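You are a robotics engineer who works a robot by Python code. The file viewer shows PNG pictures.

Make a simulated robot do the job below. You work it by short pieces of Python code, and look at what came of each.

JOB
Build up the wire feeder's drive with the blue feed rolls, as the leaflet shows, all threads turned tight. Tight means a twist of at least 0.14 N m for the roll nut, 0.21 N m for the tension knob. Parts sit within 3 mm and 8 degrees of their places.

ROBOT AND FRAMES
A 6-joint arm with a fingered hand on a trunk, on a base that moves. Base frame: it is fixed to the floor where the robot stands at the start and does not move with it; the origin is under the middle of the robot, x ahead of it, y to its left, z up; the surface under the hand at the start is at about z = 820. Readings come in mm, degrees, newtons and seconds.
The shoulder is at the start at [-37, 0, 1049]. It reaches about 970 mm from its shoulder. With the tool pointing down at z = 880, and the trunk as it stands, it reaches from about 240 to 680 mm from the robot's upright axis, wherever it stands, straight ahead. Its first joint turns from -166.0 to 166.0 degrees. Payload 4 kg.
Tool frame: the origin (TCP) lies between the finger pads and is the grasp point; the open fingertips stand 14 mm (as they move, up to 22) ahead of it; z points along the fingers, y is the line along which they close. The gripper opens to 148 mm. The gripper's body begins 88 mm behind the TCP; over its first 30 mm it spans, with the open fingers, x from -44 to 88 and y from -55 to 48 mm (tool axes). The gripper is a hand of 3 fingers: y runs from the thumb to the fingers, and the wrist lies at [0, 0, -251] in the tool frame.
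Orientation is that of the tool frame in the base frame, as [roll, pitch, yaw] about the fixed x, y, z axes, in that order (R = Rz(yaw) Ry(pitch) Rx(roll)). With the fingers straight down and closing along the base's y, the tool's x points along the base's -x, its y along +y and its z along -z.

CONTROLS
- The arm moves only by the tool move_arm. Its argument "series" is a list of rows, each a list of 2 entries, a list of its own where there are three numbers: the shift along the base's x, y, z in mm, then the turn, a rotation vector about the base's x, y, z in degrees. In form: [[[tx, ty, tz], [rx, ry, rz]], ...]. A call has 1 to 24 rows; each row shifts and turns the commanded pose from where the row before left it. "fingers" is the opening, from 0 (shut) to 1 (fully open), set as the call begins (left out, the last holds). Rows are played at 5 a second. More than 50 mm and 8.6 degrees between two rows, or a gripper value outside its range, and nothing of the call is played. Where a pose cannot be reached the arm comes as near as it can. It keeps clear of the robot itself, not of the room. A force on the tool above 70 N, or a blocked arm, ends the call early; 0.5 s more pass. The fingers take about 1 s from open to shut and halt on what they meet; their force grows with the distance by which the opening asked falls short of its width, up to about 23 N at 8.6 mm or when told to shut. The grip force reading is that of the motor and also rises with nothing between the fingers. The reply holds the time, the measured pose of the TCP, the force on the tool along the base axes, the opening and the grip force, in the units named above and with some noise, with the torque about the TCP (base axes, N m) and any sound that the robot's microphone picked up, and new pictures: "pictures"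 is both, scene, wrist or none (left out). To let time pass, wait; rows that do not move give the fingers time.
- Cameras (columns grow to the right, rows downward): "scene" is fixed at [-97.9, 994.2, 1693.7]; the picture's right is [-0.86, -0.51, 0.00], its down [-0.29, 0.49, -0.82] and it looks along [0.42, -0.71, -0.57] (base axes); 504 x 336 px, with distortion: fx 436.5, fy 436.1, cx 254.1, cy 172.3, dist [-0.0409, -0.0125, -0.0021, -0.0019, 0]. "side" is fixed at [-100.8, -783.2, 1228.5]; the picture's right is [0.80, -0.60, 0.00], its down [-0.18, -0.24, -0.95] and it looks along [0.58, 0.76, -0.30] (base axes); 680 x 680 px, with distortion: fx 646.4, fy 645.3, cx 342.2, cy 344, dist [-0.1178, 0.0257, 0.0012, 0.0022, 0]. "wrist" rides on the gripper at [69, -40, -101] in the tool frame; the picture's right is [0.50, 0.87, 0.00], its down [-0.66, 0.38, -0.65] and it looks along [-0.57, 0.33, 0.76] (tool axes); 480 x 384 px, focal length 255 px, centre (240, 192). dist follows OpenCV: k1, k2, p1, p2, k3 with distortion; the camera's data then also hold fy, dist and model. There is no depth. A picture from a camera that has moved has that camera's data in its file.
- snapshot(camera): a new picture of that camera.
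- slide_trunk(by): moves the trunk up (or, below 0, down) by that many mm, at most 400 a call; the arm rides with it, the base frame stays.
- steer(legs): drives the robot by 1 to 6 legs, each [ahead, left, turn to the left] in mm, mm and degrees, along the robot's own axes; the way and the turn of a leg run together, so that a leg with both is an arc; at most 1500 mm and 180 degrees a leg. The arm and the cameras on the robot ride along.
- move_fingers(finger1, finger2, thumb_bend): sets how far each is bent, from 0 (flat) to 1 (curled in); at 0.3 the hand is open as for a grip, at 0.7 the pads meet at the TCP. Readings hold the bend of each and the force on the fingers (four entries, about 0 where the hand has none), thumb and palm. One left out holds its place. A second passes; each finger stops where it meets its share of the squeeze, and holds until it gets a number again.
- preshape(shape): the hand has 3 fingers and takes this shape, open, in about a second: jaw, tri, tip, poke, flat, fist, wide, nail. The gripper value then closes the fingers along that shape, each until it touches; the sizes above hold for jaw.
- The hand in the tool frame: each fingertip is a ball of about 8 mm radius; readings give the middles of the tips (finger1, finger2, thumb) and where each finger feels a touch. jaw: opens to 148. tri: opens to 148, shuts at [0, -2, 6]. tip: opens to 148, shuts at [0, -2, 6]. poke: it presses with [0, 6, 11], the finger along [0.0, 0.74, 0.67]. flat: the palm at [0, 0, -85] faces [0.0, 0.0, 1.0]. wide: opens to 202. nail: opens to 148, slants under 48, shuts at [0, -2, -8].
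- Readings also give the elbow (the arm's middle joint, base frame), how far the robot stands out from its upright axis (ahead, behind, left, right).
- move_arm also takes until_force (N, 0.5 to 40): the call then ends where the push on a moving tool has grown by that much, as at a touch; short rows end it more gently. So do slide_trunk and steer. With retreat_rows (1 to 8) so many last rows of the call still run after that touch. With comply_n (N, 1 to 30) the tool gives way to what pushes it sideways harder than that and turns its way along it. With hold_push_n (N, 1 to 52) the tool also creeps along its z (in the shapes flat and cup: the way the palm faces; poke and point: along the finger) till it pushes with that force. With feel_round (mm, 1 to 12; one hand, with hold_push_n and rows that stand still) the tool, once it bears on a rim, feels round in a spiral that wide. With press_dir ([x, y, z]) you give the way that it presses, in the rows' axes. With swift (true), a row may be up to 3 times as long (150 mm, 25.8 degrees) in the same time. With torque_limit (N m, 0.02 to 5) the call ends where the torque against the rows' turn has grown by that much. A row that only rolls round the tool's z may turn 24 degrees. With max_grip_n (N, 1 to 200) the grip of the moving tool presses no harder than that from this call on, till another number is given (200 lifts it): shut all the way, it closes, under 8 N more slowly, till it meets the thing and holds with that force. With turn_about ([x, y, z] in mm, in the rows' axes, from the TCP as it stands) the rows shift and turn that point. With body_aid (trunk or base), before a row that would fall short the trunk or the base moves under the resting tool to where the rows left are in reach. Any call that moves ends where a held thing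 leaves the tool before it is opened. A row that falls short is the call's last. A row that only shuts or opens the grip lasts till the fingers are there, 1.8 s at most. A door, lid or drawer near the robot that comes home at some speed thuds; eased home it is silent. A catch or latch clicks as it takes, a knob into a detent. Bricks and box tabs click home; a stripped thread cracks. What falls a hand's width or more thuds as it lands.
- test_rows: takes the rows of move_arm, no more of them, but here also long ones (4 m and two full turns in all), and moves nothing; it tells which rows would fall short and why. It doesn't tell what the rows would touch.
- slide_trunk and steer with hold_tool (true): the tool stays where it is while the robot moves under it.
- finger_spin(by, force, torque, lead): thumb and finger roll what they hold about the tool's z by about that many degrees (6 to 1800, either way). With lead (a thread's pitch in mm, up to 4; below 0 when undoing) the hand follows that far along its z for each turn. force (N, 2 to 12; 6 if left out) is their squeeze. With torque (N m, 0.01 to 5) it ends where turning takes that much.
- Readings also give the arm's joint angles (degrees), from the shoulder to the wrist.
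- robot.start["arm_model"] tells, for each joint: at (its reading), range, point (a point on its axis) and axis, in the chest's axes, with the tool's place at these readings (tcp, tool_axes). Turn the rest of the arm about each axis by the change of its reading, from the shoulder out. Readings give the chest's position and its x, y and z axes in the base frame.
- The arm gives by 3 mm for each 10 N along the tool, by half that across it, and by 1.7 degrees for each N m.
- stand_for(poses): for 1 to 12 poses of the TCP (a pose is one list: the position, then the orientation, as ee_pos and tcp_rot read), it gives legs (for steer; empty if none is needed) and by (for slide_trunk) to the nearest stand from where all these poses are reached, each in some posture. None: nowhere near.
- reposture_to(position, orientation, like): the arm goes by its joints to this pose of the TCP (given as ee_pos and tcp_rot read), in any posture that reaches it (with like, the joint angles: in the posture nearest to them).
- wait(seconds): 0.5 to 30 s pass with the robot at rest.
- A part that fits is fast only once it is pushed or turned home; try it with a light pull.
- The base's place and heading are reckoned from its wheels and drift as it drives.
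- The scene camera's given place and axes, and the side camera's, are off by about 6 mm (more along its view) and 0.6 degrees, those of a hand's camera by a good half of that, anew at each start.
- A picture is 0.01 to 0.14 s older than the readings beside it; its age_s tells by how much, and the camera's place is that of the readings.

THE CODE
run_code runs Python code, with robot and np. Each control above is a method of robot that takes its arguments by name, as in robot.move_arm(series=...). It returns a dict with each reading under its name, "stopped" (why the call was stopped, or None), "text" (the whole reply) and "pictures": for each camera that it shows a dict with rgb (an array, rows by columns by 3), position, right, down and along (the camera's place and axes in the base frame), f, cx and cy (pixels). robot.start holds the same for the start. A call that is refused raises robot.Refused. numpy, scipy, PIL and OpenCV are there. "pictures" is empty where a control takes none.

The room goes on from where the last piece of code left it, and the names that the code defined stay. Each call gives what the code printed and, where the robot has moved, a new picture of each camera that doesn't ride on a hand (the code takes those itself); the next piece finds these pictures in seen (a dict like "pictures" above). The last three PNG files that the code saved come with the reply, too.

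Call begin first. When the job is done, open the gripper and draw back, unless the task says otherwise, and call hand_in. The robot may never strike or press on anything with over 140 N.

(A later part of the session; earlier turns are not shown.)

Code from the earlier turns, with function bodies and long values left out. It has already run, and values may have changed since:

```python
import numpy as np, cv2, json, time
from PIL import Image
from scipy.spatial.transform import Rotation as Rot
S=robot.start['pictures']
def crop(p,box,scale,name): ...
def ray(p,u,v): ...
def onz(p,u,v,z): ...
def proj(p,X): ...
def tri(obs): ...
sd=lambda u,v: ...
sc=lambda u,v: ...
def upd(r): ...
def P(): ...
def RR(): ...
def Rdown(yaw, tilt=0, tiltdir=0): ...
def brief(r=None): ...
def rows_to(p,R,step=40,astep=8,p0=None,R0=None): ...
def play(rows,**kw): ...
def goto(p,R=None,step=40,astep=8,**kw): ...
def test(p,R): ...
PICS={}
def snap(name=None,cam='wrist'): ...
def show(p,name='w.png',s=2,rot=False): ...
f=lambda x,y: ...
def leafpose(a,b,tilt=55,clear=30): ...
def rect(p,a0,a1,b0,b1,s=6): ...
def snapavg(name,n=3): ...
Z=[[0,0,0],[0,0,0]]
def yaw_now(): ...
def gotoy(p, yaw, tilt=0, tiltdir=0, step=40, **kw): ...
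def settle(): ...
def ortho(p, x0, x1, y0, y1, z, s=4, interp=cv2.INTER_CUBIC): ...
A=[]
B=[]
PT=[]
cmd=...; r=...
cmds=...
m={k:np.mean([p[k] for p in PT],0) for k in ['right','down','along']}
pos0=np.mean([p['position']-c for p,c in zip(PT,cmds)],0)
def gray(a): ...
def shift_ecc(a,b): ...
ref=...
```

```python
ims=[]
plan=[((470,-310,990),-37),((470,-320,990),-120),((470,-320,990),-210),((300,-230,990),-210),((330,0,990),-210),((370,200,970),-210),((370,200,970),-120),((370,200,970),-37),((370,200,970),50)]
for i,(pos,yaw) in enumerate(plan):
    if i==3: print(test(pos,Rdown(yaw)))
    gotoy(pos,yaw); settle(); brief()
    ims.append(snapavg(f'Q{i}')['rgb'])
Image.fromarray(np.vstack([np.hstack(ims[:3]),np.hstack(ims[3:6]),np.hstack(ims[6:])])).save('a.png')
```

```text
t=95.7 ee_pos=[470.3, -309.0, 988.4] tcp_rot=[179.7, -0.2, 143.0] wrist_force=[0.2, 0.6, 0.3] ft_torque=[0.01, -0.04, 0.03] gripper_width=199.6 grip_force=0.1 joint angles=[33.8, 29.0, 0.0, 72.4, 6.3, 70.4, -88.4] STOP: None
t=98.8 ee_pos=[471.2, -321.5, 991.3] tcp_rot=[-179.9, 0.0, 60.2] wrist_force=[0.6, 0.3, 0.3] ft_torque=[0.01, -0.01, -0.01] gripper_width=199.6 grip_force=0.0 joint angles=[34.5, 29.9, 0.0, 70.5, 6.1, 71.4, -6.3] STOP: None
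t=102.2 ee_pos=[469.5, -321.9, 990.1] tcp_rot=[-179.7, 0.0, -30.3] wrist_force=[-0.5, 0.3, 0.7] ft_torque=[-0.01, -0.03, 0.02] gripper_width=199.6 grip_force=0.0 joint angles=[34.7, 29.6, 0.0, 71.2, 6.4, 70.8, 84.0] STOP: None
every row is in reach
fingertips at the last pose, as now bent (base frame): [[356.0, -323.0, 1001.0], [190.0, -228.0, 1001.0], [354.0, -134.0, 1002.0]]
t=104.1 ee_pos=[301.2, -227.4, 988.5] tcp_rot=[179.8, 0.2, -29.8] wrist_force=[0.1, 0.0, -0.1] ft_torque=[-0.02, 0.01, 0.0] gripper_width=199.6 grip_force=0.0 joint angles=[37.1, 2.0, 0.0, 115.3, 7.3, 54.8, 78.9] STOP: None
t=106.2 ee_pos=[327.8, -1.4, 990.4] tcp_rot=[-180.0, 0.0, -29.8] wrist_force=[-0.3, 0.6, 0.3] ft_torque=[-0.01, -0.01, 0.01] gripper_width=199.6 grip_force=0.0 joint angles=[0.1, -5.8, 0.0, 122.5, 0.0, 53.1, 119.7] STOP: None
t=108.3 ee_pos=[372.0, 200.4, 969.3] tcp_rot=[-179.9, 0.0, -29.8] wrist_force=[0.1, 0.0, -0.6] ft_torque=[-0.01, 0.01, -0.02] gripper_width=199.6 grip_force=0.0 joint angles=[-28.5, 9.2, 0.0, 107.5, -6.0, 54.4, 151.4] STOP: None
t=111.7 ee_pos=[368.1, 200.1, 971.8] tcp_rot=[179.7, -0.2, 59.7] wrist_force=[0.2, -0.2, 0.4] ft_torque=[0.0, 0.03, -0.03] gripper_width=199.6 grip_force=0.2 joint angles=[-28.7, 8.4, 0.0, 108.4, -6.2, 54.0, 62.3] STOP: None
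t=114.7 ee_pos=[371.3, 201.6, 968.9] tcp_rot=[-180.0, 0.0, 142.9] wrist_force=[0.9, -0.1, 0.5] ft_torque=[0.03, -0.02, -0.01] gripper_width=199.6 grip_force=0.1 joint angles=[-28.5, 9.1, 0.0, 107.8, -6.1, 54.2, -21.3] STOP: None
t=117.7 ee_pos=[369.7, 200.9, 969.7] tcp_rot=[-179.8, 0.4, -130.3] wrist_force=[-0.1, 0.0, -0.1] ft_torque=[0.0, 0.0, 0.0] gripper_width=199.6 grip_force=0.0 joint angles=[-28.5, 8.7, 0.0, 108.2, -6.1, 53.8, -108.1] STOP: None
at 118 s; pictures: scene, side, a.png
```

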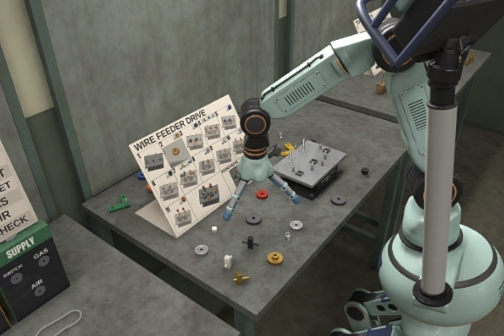

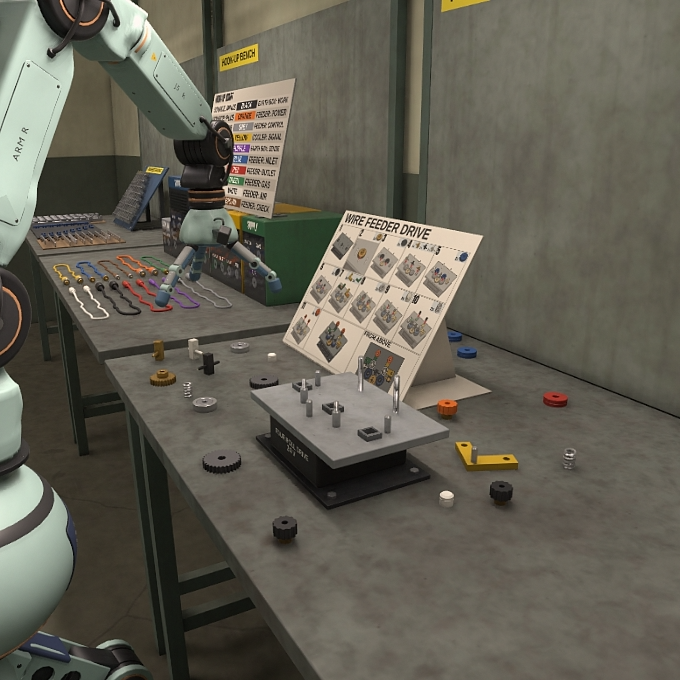

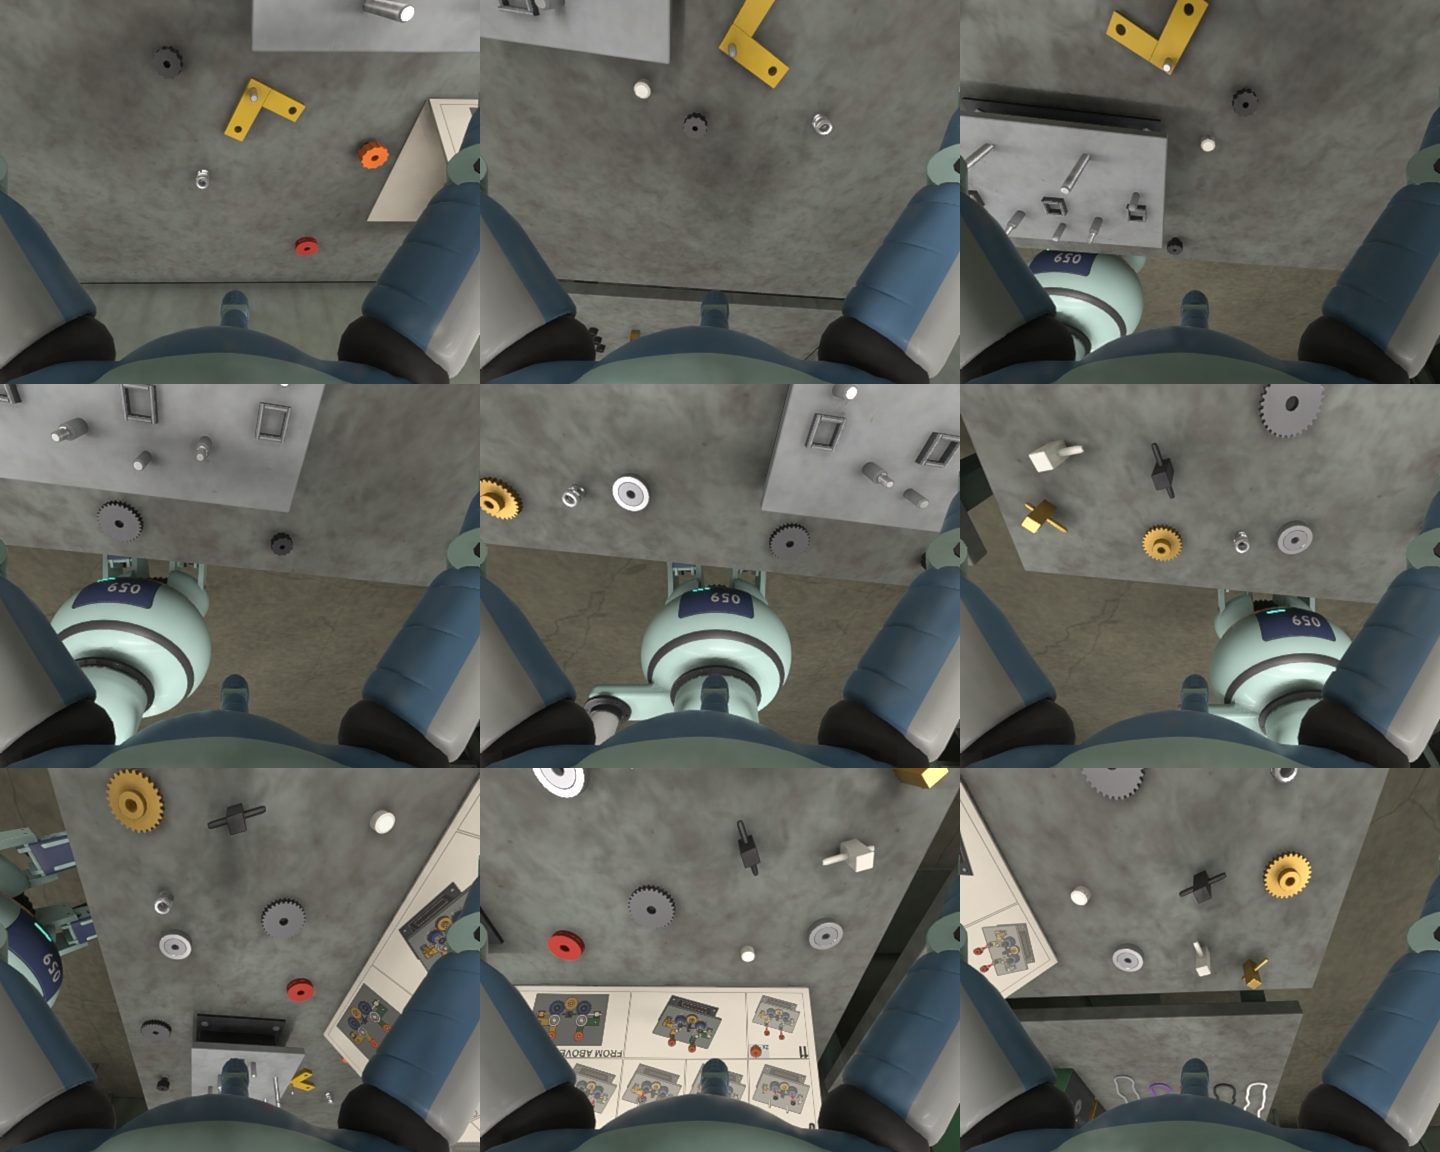

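```python
from scipy.optimize import least_squares
from scipy import ndimage as ndi
hm=np.ones((384,480),'u1')*255
cv2.fillPoly(hm,[np.array([[0,145],[20,150],[20,195],[115,305],[125,325],[215,315],[215,285],[255,285],[255,315],[335,325],[360,295],[435,180],[440,115],[480,105],[480,384],[0,384]])],0)
def planeimg(p,box,z,s):
    o=ortho(p,*box,z,s,cv2.INTER_LINEAR)
    mk=ortho(dict(p,rgb=hm),*box,z,s,cv2.INTER_NEAREST)>0
    g=np.log(gray(o)+5)
    sat=o.max(2).astype(int)-o.min(2)
    d=cv2.GaussianBlur(g,(0,0),1.0*s)-cv2.GaussianBlur(g,(0,0),5*s)
    bad=(np.abs(d)>0.09)|(sat>22)|~mk|(g>np.log(200))
    bad=ndi.binary_dilation(bad,iterations=int(5*s))
    return d,~bad
def match_views(names,box,z,s=1.5,ps=20,sr=12,inside=None,thr=0.75,views=None):
    V=views or PICS
    D={n:planeimg(V[n],box,z,s) for n in names}
    h=int(ps*s);r=int(sr*s);out=[]
    H,Wd=D[names[0]][0].shape
    toW=lambda u,v:np.array([box[1]-v/s,box[3]-u/s,z])
    for v in range(h+r,H-h-r,h):
        for u in range(h+r,Wd-h-r,h):
            X=toW(u,v)
            if inside and not inside(X): continue
            ok=[n for n in names if D[n][1][v-h:v+h,u-h:u+h].all() and np.linalg.norm(X-V[n]['position'])<430]
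            for i,a in enumerate(ok):
                for b in ok[i+1:]:
                    T=D[a][0][v-h:v+h,u-h:u+h];I=D[b][0][v-h-r:v+h+r,u-h-r:u+h+r]
                    c=cv2.matchTemplate(I,T,cv2.TM_CCOEFF_NORMED)
                    _,mx,_,(cu,cv_)=cv2.minMaxLoc(c)
                    if mx<thr or cu in(0,2*r) or cv_ in (0,2*r): continue
                    du=(c[cv_,cu-1]-c[cv_,cu+1])/(2*(c[cv_,cu-1]-2*mx+c[cv_,cu+1]));dv=(c[cv_-1,cu]-c[cv_+1,cu])/(2*(c[cv_-1,cu]-2*mx+c[cv_+1,cu]))
                    Xb=toW(u+cu-r+du,v+cv_-r+dv)
                    out.append((a,b,proj(V[a],X)[0],proj(V[b],Xb)[0],mx))
    return out
names=[f'P{i}' for i in range(6)]+[f'Q{i}' for i in range(9)]+['O0']
inb=lambda X: X[0]>215+0.11*X[1]
M1=match_views(names,(170,820,-560,420),822,inside=inb)
inp=lambda X: abs((X[0]-372)*0.992-(X[1]+153)*0.125)<65 and abs((X[0]-372)*0.125+(X[1]+153)*0.992)<100
M2=match_views(names,(250,500,-310,0),890,s=2,ps=12,inside=inp)
print(len(M1),len(M2))
from collections import Counter
print(Counter([m[0] for m in M1]+[m[1] for m in M1]));print(Counter([m[0] for m in M2]+[m[1] for m in M2]))
```

```text
869 349
Counter({'Q1': 253, 'Q2': 183, 'Q0': 175, 'Q6': 132, 'Q7': 119, 'P5': 117, 'Q5': 95, 'O0': 95, 'Q4': 94, 'P2': 92, 'Q3': 90, 'P3': 87, 'P4': 66, 'P1': 55, 'P0': 53, 'Q8': 32})
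Counter({'P0': 132, 'P4': 126, 'P5': 126, 'O0': 94, 'P3': 68, 'P2': 57, 'P1': 44, 'Q2': 42, 'Q4': 7, 'Q6': 1, 'Q3': 1})
at 118 s; pictures: none, as the robot has not moved
```

```python
def camR(p): 
    M=np.stack([p['right'],p['down'],p['along']],1); U,_,Vt=np.linalg.svd(M); return U@Vt
def corr(p,mount,noise=None):
    Rm=camR(p); pos=p['position']+Rm@mount[:3]; Rn=Rm@Rot.from_rotvec(np.radians(mount[3:6])).as_matrix()
    if noise is not None:
        pos=pos+noise[:3]; Rn=Rot.from_rotvec(np.radians(noise[3:])).as_matrix()@Rn
    q=dict(p); q.update(position=pos,right=Rn[:,0],down=Rn[:,1],along=Rn[:,2])
    if len(mount)>6: q['f']=p['f']*(1+mount[6]/100)
    return q
idx={n:i for i,n in enumerate(names)}
MM=M1+M2; pl=np.r_[np.zeros(len(M1),int),np.ones(len(M2),int)]
ia=np.array([idx[m[0]] for m in MM]);ib=np.array([idx[m[1]] for m in MM]);ua=np.array([m[2] for m in MM]);ub=np.array([m[3] for m in MM])
def resid(x,usef):
    mount=x[:7].copy(); 
    zs=x[7:9]; nz=x[9:].reshape(-1,6)
    Q=[corr(PICS[n],mount,nz[i]) for i,n in enumerate(names)]
    pos=np.array([q['position'] for q in Q]);Rs=np.array([np.stack([q['right'],q['down'],q['along']],1) for q in Q]);f=Q[0]['f']
    def bp(i,u):
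        w=np.einsum('nij,nj->ni',Rs[i],np.c_[(u[:,0]-240)/f,(u[:,1]-192)/f,np.ones(len(u))])
        return pos[i]+w*((zs[pl]-pos[i][:,2])/w[:,2])[:,None]
    e=(bp(ia,ua)-bp(ib,ub))[:,:2]
    w=1/np.sqrt(1+(e**2).sum(1)/0.6**2)
    resid.e=e
    return np.r_[(e*np.sqrt(w)[:,None]).ravel()/0.6,(nz/np.array([.55,.55,.55,.1,.1,.1])).ravel(),mount/np.array([4,4,4,.5,.5,.5,1 if usef else 1e-3])]
for usef in (1,0):
    x0=np.r_[np.zeros(7),822,890,np.zeros(6*len(names))]
    sol=least_squares(resid,x0,args=(usef,)); resid(sol.x,usef)
    cov=np.linalg.inv(sol.jac.T@sol.jac)
    print(sol.x[:9],np.sqrt(np.diag(cov))[:9],np.median(np.linalg.norm(resid.e,axis=1)))
print(sol.x[9:].reshape(-1,6))
```

```text
[  2.68   0.3    0.45   0.02   0.29  -0.02  -0.04 815.   885.22] [0.17 2.61 3.02 0.03 0.04 0.05 0.09 3.99 3.99] 0.13577989626495207
[  2.69   0.24   0.41   0.02   0.29  -0.02  -0.   814.92 885.12] [0.17 2.61 3.01 0.03 0.04 0.05 0.   3.99 3.99] 0.1353641262194027
[[-0.26  0.96 -1.03  0.02  0.05 -0.08]
 [ 0.48 -0.28  0.81 -0.07  0.   -0.02]
 [-0.11  0.04 -0.52  0.06 -0.06 -0.  ]
 [-0.24 -0.11  0.31  0.   -0.04  0.  ]
 [-0.25 -0.44  0.61 -0.03  0.05  0.05]
 [-0.44  0.1   0.25  0.   -0.01  0.04]
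 [ 0.27  0.23  0.02  0.01 -0.04  0.01]
 [-0.38 -0.12 -0.38 -0.02  0.02  0.02]
 [ 0.23 -0.05 -0.89  0.04 -0.01 -0.04]
 [ 0.41 -0.16  0.43 -0.06 -0.01  0.04]
 [ 0.24  0.24  0.21  0.02 -0.02  0.09]
 [-0.54 -0.16  0.09  0.06  0.04 -0.  ]
 [ 0.58  0.11  0.35 -0.06 -0.01  0.01]
 [ 0.22 -0.62 -0.26 -0.    0.   -0.02]
 [-0.32  0.66 -0.54  0.04  0.05  0.05]
 [ 0.13 -0.38  0.53 -0.04 -0.1  -0.12]]
at 118 s; pictures: none, as the robot has not moved
```

```python
MOUNT=sol.x[:6].copy(); ZT=sol.x[7]; ZP=sol.x[8]
CV={n:corr(PICS[n],MOUNT,sol.x[9:].reshape(-1,6)[i]) for i,n in enumerate(names)}
from PIL import ImageDraw
def grid(o,x0,x1,y0,y1,s,step=10,col=(0,255,255)):
    im=Image.fromarray(o); d=ImageDraw.Draw(im)
    for x in np.arange(np.ceil(x0/step)*step,x1,step):
        v=(x1-x)*s; d.line([(0,v),(6,v)],fill=col); d.text((8,v-5),str(int(x)),fill=col)
        for y in np.arange(np.ceil(y0/step)*step,y1,step):
            u=(y1-y)*s; d.point((u,v),fill=col)
    for y in np.arange(np.ceil(y0/step)*step,y1,step):
        u=(y1-y)*s; d.line([(u,0),(u,6)],fill=col); d.text((u-10,8),str(int(y)),fill=col)
    return np.array(im)
bx=(270,480,-290,-30)
for k,n in enumerate(['P4','P5','P3']):
    Image.fromarray(grid(ortho(CV[n],*bx,ZP,5),*bx,5)).save(f'l{k}.png')
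```

```text
at 118 s; pictures: l0.png, l1.png, l2.png
```

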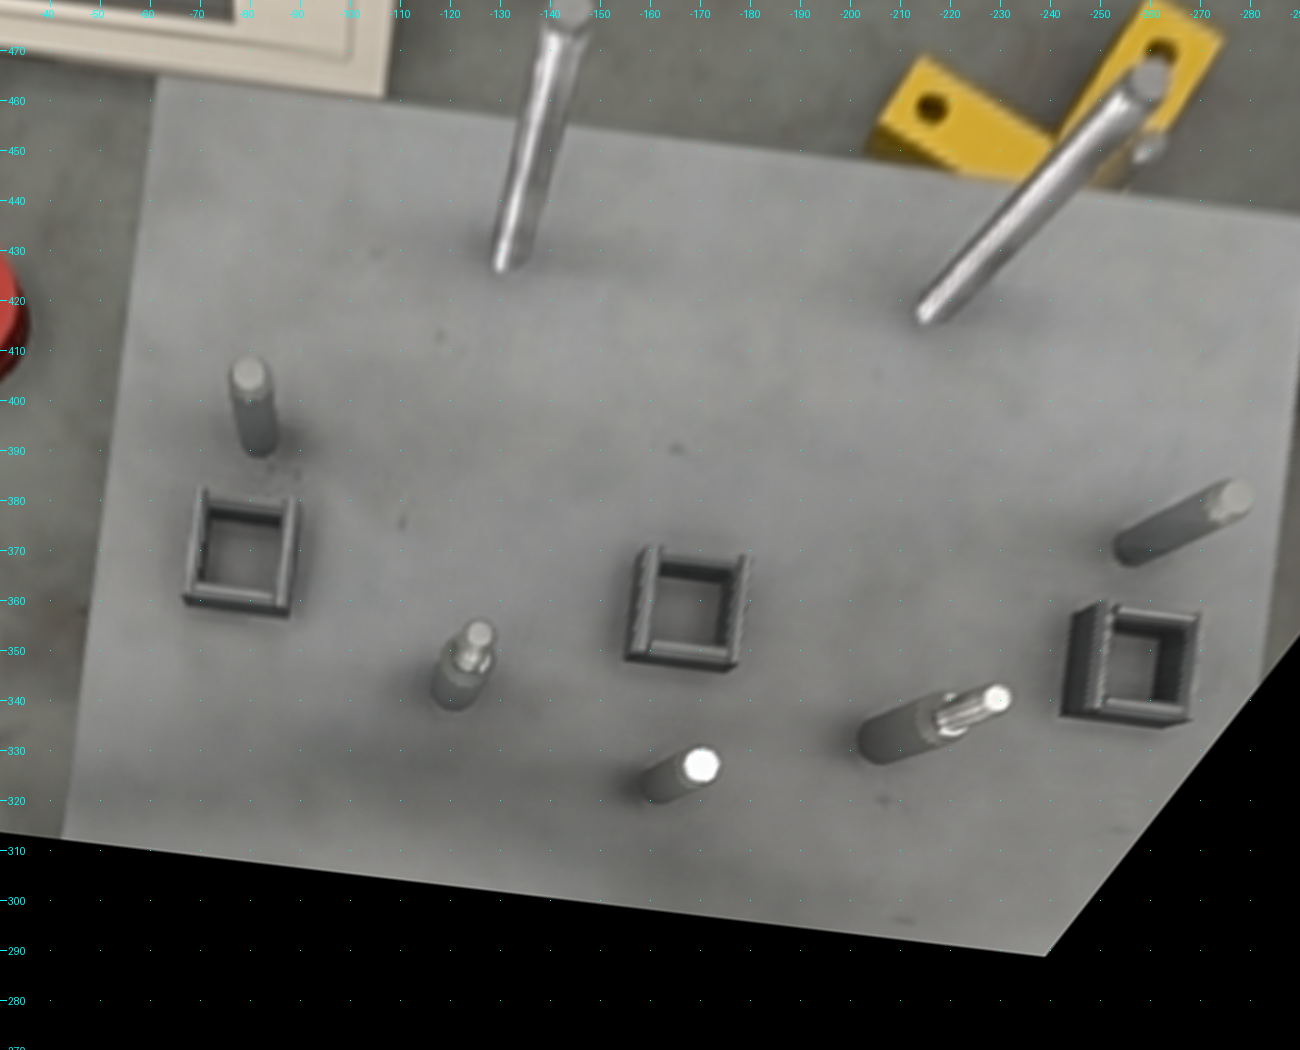

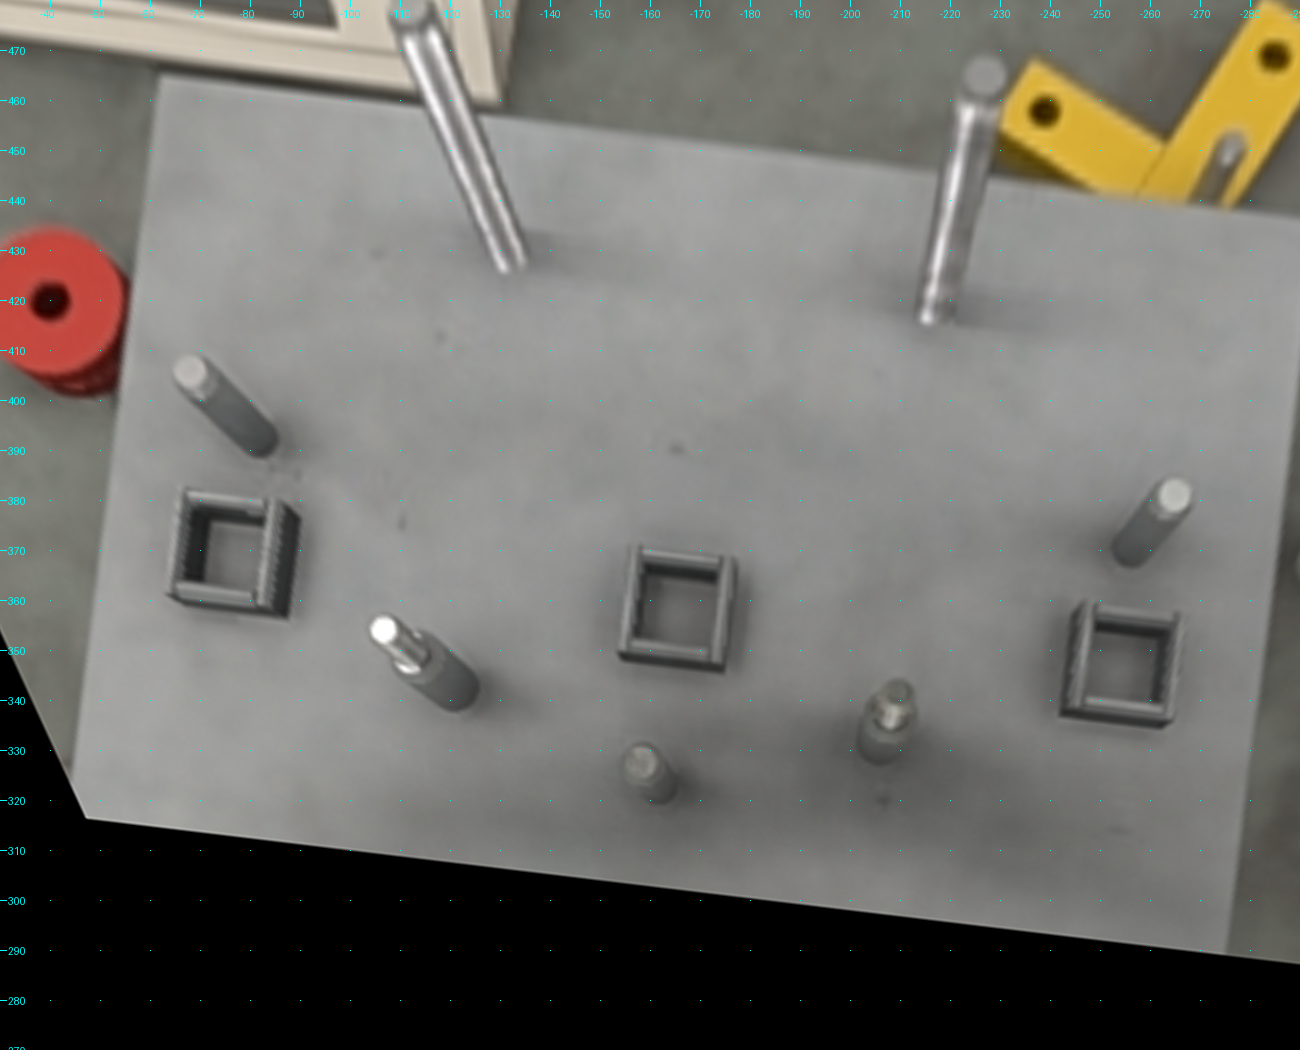

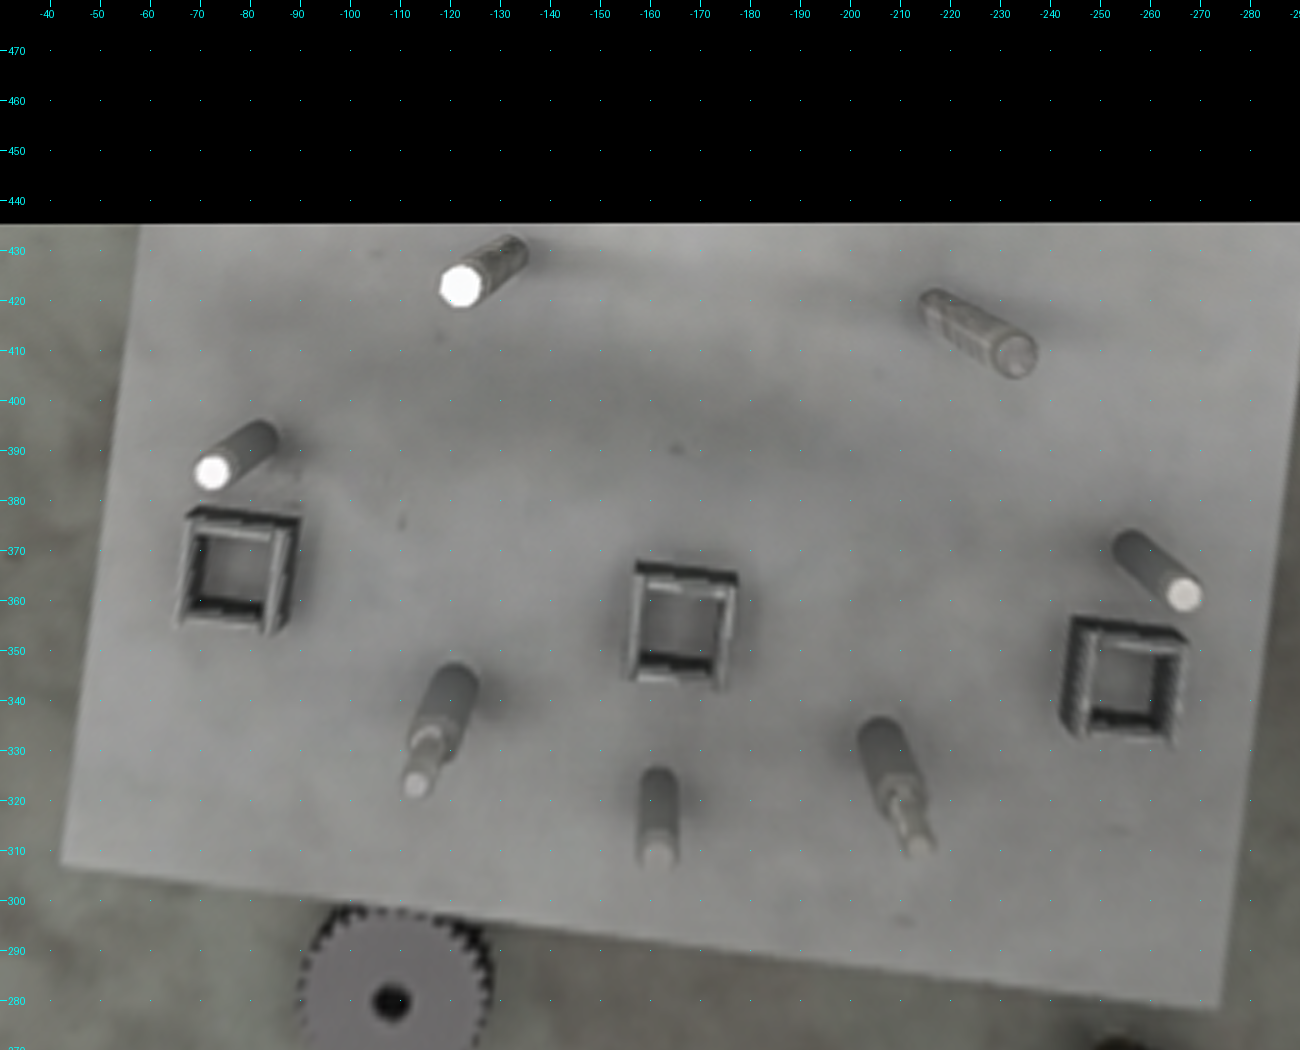

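```python
def opx(n,u,v,bx=bx,z=ZP,s=5):
    p=CV[n] if isinstance(n,str) else n
    X=np.array([bx[1]-v/s,bx[3]-u/s,z]); uv=proj(p,X)[0]; return (p,uv[0],uv[1])
F={'pivL':[(249,374),(190,372),(212,472)],'pivR':[(1234,496),(1174,495),(1184,594)],
 'shL':[(479,633),(384,630),(415,785)],'shR':[(997,698),(898,692),(919,846)],
 'pin':[(702,765),(641,762),(658,857)],'postL':[(571,12),(413,8),(461,286)],'postR':[(1150,77),(985,75),(1016,355)],
 'shLsh':[(468,660),(416,655),(431,745)],'shRsh':[(942,718),(888,715),(903,792)],
 'sockL':[(243,548),(227,548),(233,577)],'sockC':[(696,606),(678,605),(681,632)],'sockR':[(1149,660),(1129,660),(1132,686)]}
PL={}
for k,v in F.items():
    X,e=tri([opx(n,*uv) for n,uv in zip(['P4','P5','P3'],v)]); PL[k]=X; print(k,X,X[2]-ZP,e)
d=PL['pivR']-PL['pivL']; PYAW=np.degrees(np.arctan2(-d[0],d[1]))-180; print(PYAW%360-360,np.linalg.norm(d))
ea=np.r_[d[:2]/np.linalg.norm(d[:2]),0]; eb=np.array([-ea[1],ea[0],0]); O=(PL['shL']+PL['shR'])/2; O[2]=ZP
for k,X in PL.items(): print(k,np.array([(X-O)@ea,(X-O)@eb,X[2]-ZP]))
bl=(230,520,-20,400)
Image.fromarray(grid(ortho(CV['Q5'],*bl,ZT+10,3),*bl,3,20)).save('l0.png')
Image.fromarray(grid(ortho(CV['Q7'],*bl,ZT+10,3),*bl,3,20)).save('l1.png')
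br=(380,660,-420,-80)
Image.fromarray(grid(ortho(CV['Q0'],*br,ZT+10,3.5),*br,3.5,20)).save('l2.png')
```

```text
pivL [392.16 -81.74 906.91] 21.78809636173594 [0.08, 0.03, 0.09]
pivR [ 370.4  -256.12  906.97] 21.85245822583579 [0.22, 0.1, 0.15]
shL [ 342.61 -120.81  918.06] 32.941207491007276 [0.12, 0.13, 0.07]
shR [ 332.15 -206.1   918.07] 32.95422405544923 [0.19, 0.11, 0.09]
pin [ 323.   -161.79  907.01] 21.896700616107637 [0.09, 0.08, 0.06]
postL [ 429.18 -131.93  934.36] 49.241430184313685 [0.04, 0.28, 0.26]
postR [ 418.72 -216.92  935.06] 49.942405292800345 [0.23, 0.17, 0.1]
shLsh [ 342.28 -120.85  905.17] 20.057438523582846 [0.2, 0.37, 0.24]
shRsh [ 332.3  -206.34  903.33] 18.213187880510304 [0.33, 0.52, 0.34]
sockL [367.43 -79.39 892.05] 6.93024101352205 [0.13, 0.1, 0.06]
sockC [ 356.5  -166.38  891.82] 6.704757527779179 [0.25, 0.04, 0.29]
sockR [ 345.99 -253.61  891.84] 6.7223394932887 [0.29, 0.19, 0.19]
-7.1129793254558535 175.72998062466314
pivL [-87.87  44.24  21.79]
pivR [87.86 44.24 21.85]
shL [-42.97  -0.09  32.94]
shR [42.97  0.09 32.95]
pin [  0.12 -14.47  21.9 ]
postL [-42.65  87.19  49.24]
postR [42.98 87.34 49.94]
shLsh [-42.89  -0.41  20.06]
shRsh [43.18  0.27 18.21]
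sockL [-87.14  19.41   6.93]
sockC [ 0.53 19.34  6.7 ]
sockR [88.4  19.71  6.72]
at 118 s; pictures: l0.png, l1.png, l2.png
```

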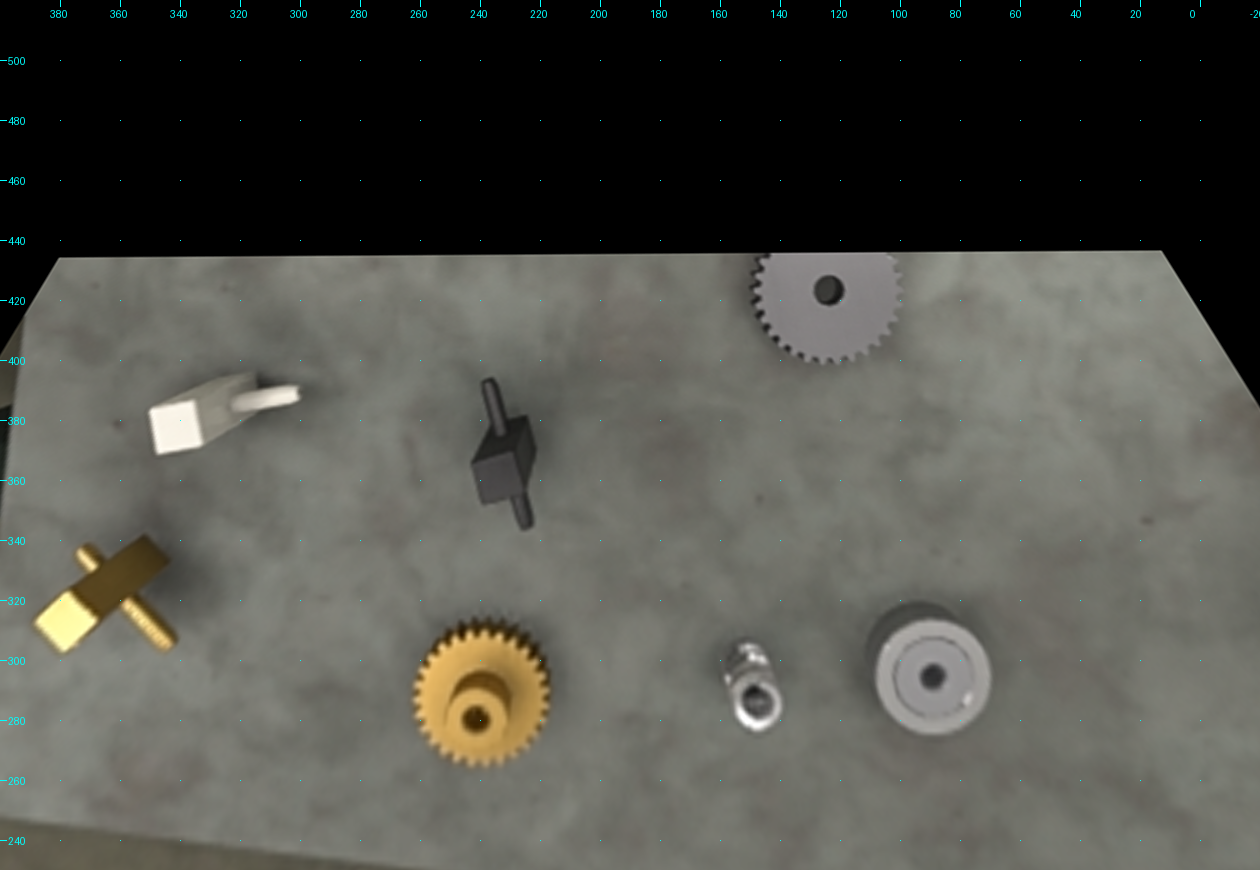

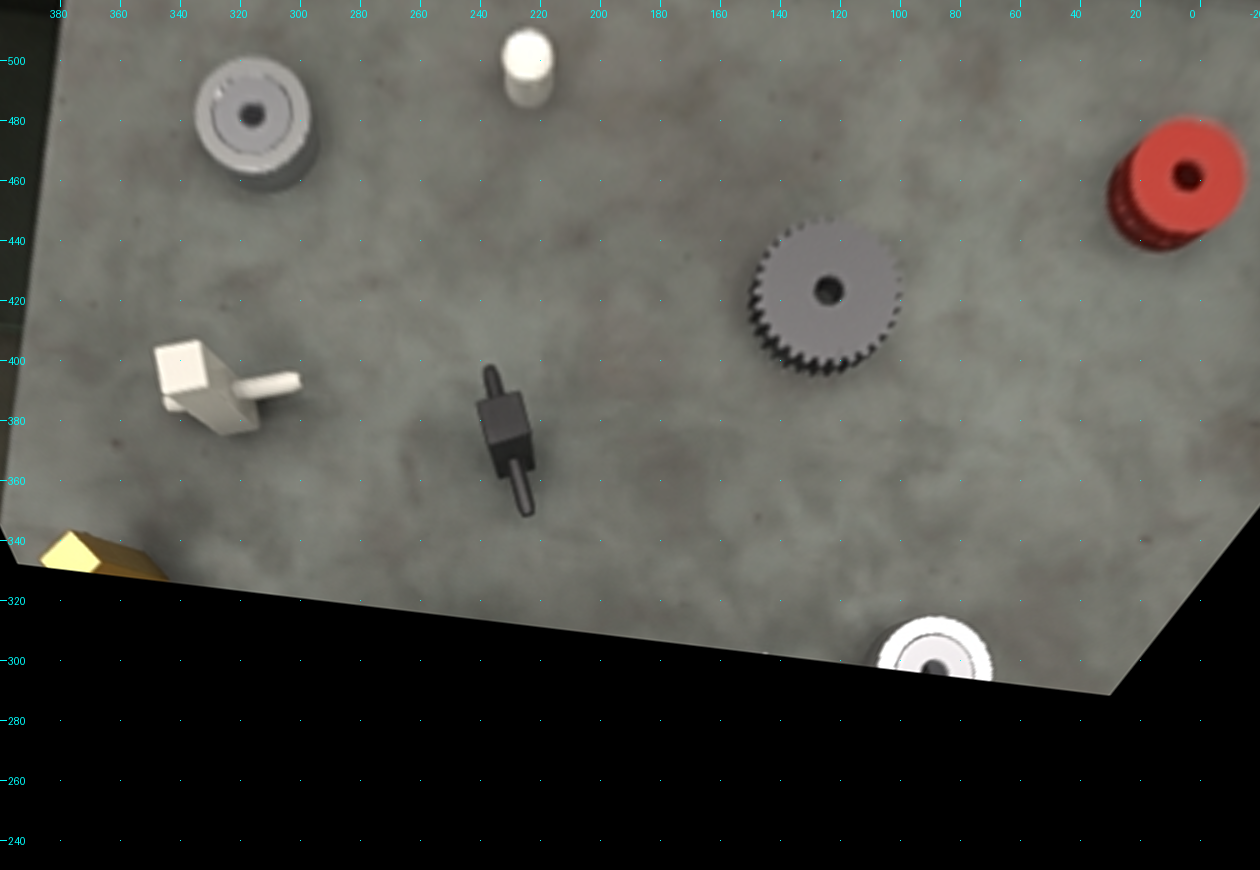

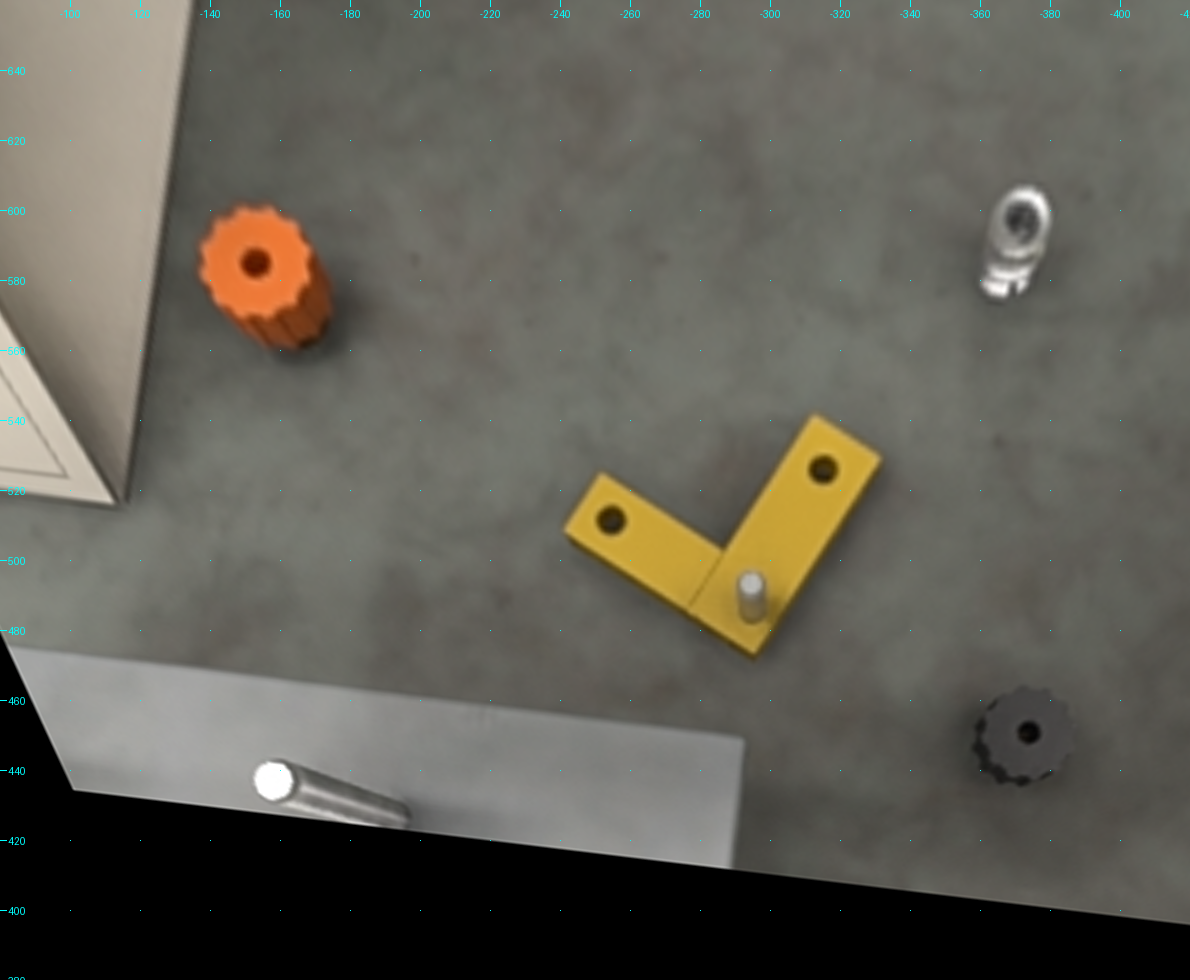

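```python
gotoy((400,200,1200),-37); brief()
for pos,tilt in [((690,200,1190),0),((700,200,1190),10),((720,100,1190),10),((720,0,1190),10)]:
    print(pos,test(pos,Rdown(-37,tilt,-7)))
print(robot.stand_for(poses=[[850,60,835,180,0,143],[870,130,835,180,0,143],[810,280,835,180,0,143],[800,170,835,180,0,143]]))
```

```text
t=120.2 ee_pos=[398.8, 199.1, 1200.0] tcp_rot=[-179.7, -0.1, 143.3] wrist_force=[0.1, 0.3, 0.6] ft_torque=[-0.02, 0.01, 0.02] gripper_width=199.6 grip_force=0.1 joint angles=[-29.1, 6.4, 0.0, 72.1, -5.0, 92.8, -24.8] STOP: None
(690, 200, 1190) would fall short: row 1 (row 1: joint 5 at its end (1 is at the shoulder); short by 157.0 mm and 0.0 degrees; no clear posture reaches the last pose from here; it does with the base 300.0 mm ahead and 0.0 to the left; with body_aid the robot looks for a place from which the rows are in reach)
fingertips at the last pose, as now bent (base frame): [[648.0, 301.0, 1202.0], [802.0, 186.0, 1202.0], [627.0, 113.0, 1202.0]]
(700, 200, 1190) would fall short: row 1 (row 1: the arm is stretched; short by 144.0 mm and 4.0 degrees; no clear posture reaches the last pose from here; it does with the base 200.0 mm ahead and 0.0 to the left; with body_aid the robot looks for a place from which the rows are in reach)
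fingertips at the last pose, as now bent (base frame): [[657.0, 302.0, 1193.0], [808.0, 186.0, 1221.0], [636.0, 114.0, 1193.0]]
(720, 100, 1190) would fall short: row 1 (row 1: the arm is stretched; short by 153.0 mm and 4.0 degrees; no clear posture reaches the last pose from here; it does with the base 200.0 mm ahead and 0.0 to the left; with body_aid the robot looks for a place from which the rows are in reach)
fingertips at the last pose, as now bent (base frame): [[677.0, 202.0, 1193.0], [828.0, 86.0, 1221.0], [656.0, 14.0, 1193.0]]
(720, 0, 1190) would fall short: row 1 (row 1: the arm is stretched; short by 154.0 mm and 4.0 degrees; no clear posture reaches the last pose from here; it does with the base 200.0 mm ahead and 0.0 to the left; with body_aid the robot looks for a place from which the rows are in reach)
fingertips at the last pose, as now bent (base frame): [[677.0, 102.0, 1193.0], [828.0, -14.0, 1221.0], [656.0, -86.0, 1193.0]]
{'stopped': None, 'text': 'legs: None\nby: None', 'legs': None, 'by': None, 'pictures': {}}
at 120 s; pictures: scene, side
```

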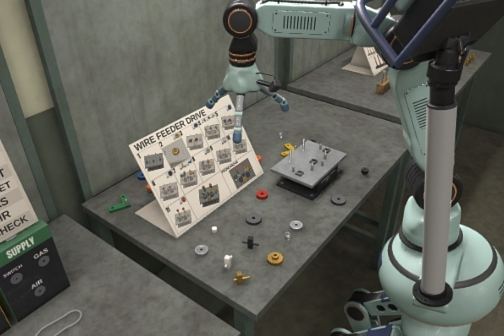

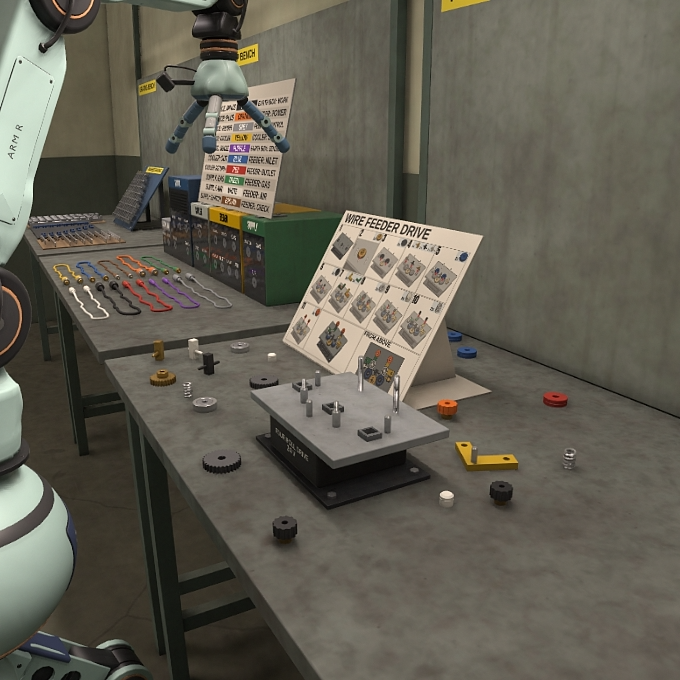

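```python
def pose6(p,R): return list(map(float,p))+R.as_euler('xyz',degrees=True).tolist()
for p in [[850,60,835],[870,130,835],[810,280,835],[800,170,835],[780,-206,835]]:
    for tilt in (0,20,40):
        r=robot.stand_for(poses=[pose6(p,Rdown(-37,tilt,0))]); print(p,tilt,r['legs'],r['by'])
print(onz(S['side'],75,540,600), ray(S['side'],75,540))
for (u,v) in [(75,540),(25,470),(20,400),(150,670)]:
    o,w=ray(S['side'],u,v); print((u,v),o+w*(0-o[1])/w[1])
p=snap(cam='scene'); show(p,'a.png',3)
show(snap('R0'),'w.png',2,rot=True)
```

```text
[850, 60, 835] 0 [[225.0, 75.0, 0.0]] -100.0
[850, 60, 835] 20 [[225.0, 75.0, 0.0]] -100.0
[850, 60, 835] 40 [[150.0, 0.0, 0.0]] -100.0
[870, 130, 835] 0 None None
[870, 130, 835] 20 [[225.0, 75.0, 0.0]] -100.0
[870, 130, 835] 40 [[225.0, 75.0, 0.0]] -100.0
[810, 280, 835] 0 [[225.0, 75.0, 0.0]] -100.0
[810, 280, 835] 20 [[225.0, 75.0, 0.0]] -100.0
[810, 280, 835] 40 [[150.0, 75.0, 0.0]] -100.0
[800, 170, 835] 0 [[225.0, 75.0, 0.0]] -100.0
[800, 170, 835] 20 [[225.0, 75.0, 0.0]] -100.0
[800, 170, 835] 40 [[150.0, 0.0, 0.0]] -100.0
[780, -206, 835] 0 [[225.0, 75.0, 0.0]] -100.0
[780, -206, 835] 20 [[225.0, 75.0, 0.0]] -100.0
[780, -206, 835] 40 [[150.0, 0.0, 0.0]] -100.0
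[ 86.85 213.47 600.  ] (array([-100.8, -783.2, 1228.5]), array([ 0.16,  0.84, -0.53]))
(75, 540) [ 46.65   0.   734.62]
(25, 470) [  1.31   0.   852.84]
(20, 400) [  9.36   0.   943.86]
(150, 670) [120.83   0.   469.46]
at 120 s; pictures: scene, side, a.png, w.png
```

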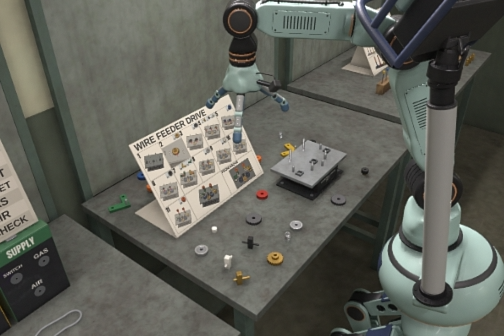

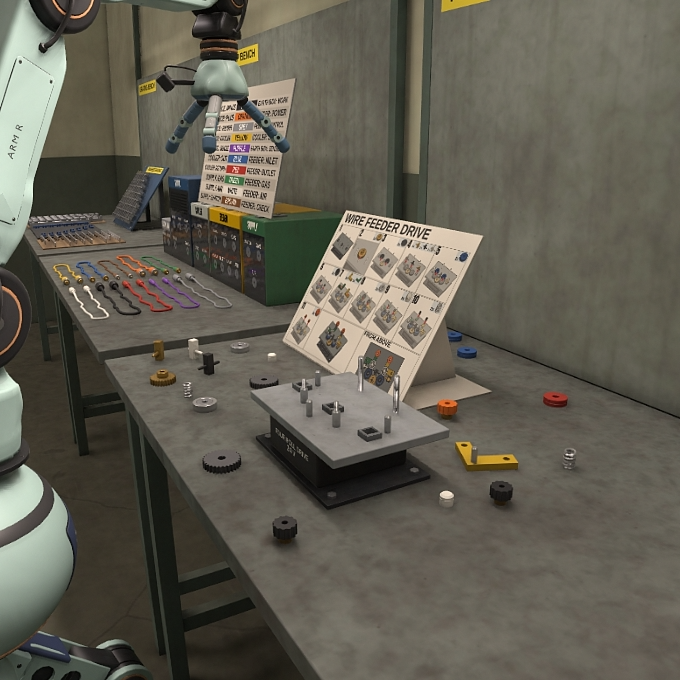

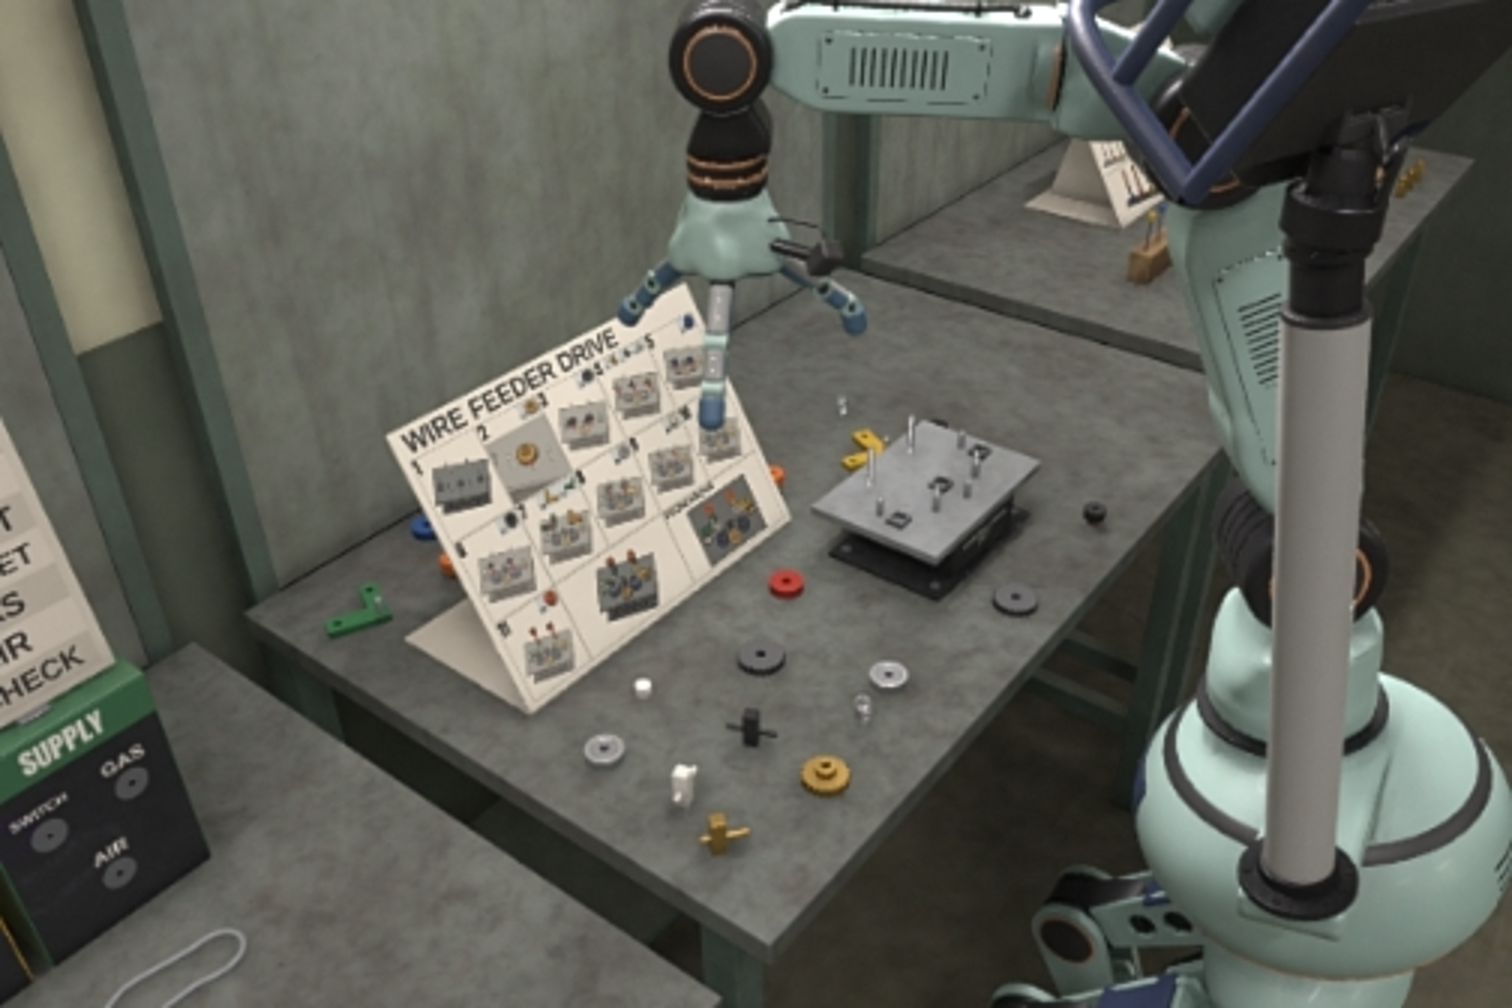

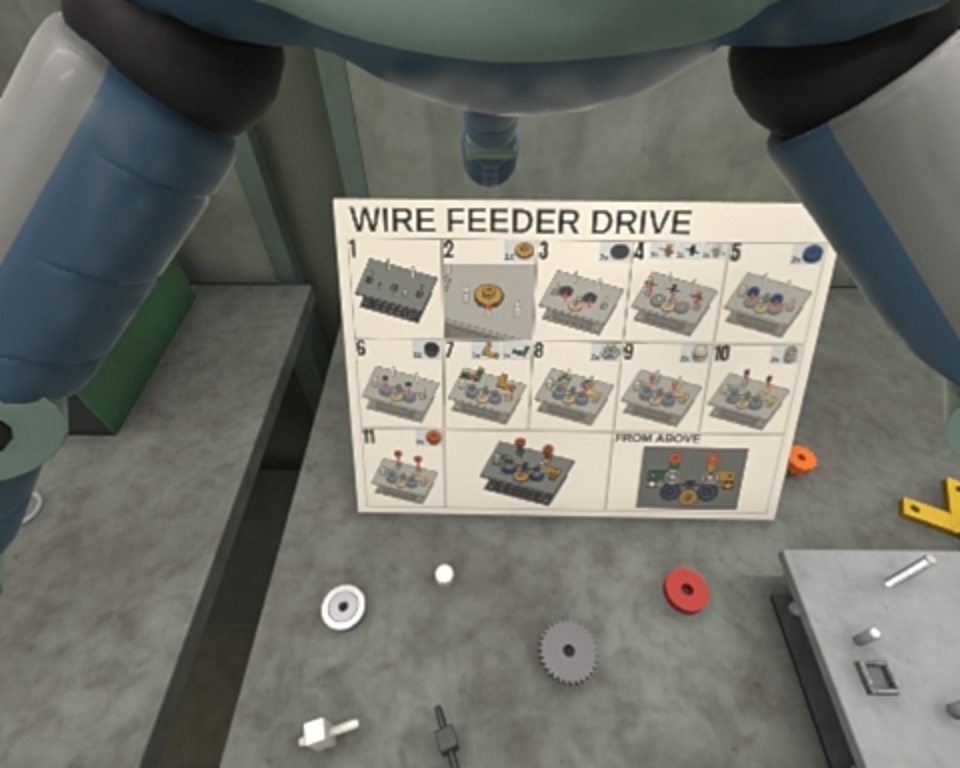

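```python
def csnap(name=None,n=2):
    p=snapavg('_',n); q=corr(p,MOUNT); q['raw']=p
    if name: CV[name]=q
    return q
upd(robot.preshape(shape='tri'))
gotoy((400,-300,1100),0); 
print(test((680,-290,1000),Rdown(30,25,30)))
```

```text
would fall short: row 1 (row 1: the arm is stretched; short by 18.0 mm and 2.0 degrees; the last pose is in reach with the trunk moved by 50.0 mm; with body_aid the robot looks for a place from which the rows are in reach)
fingertips at the last pose, as now bent (base frame): [[605.0, -286.0, 965.0], [717.0, -221.0, 1025.0], [723.0, -360.0, 995.0]]
at 124 s; pictures: scene, side
```

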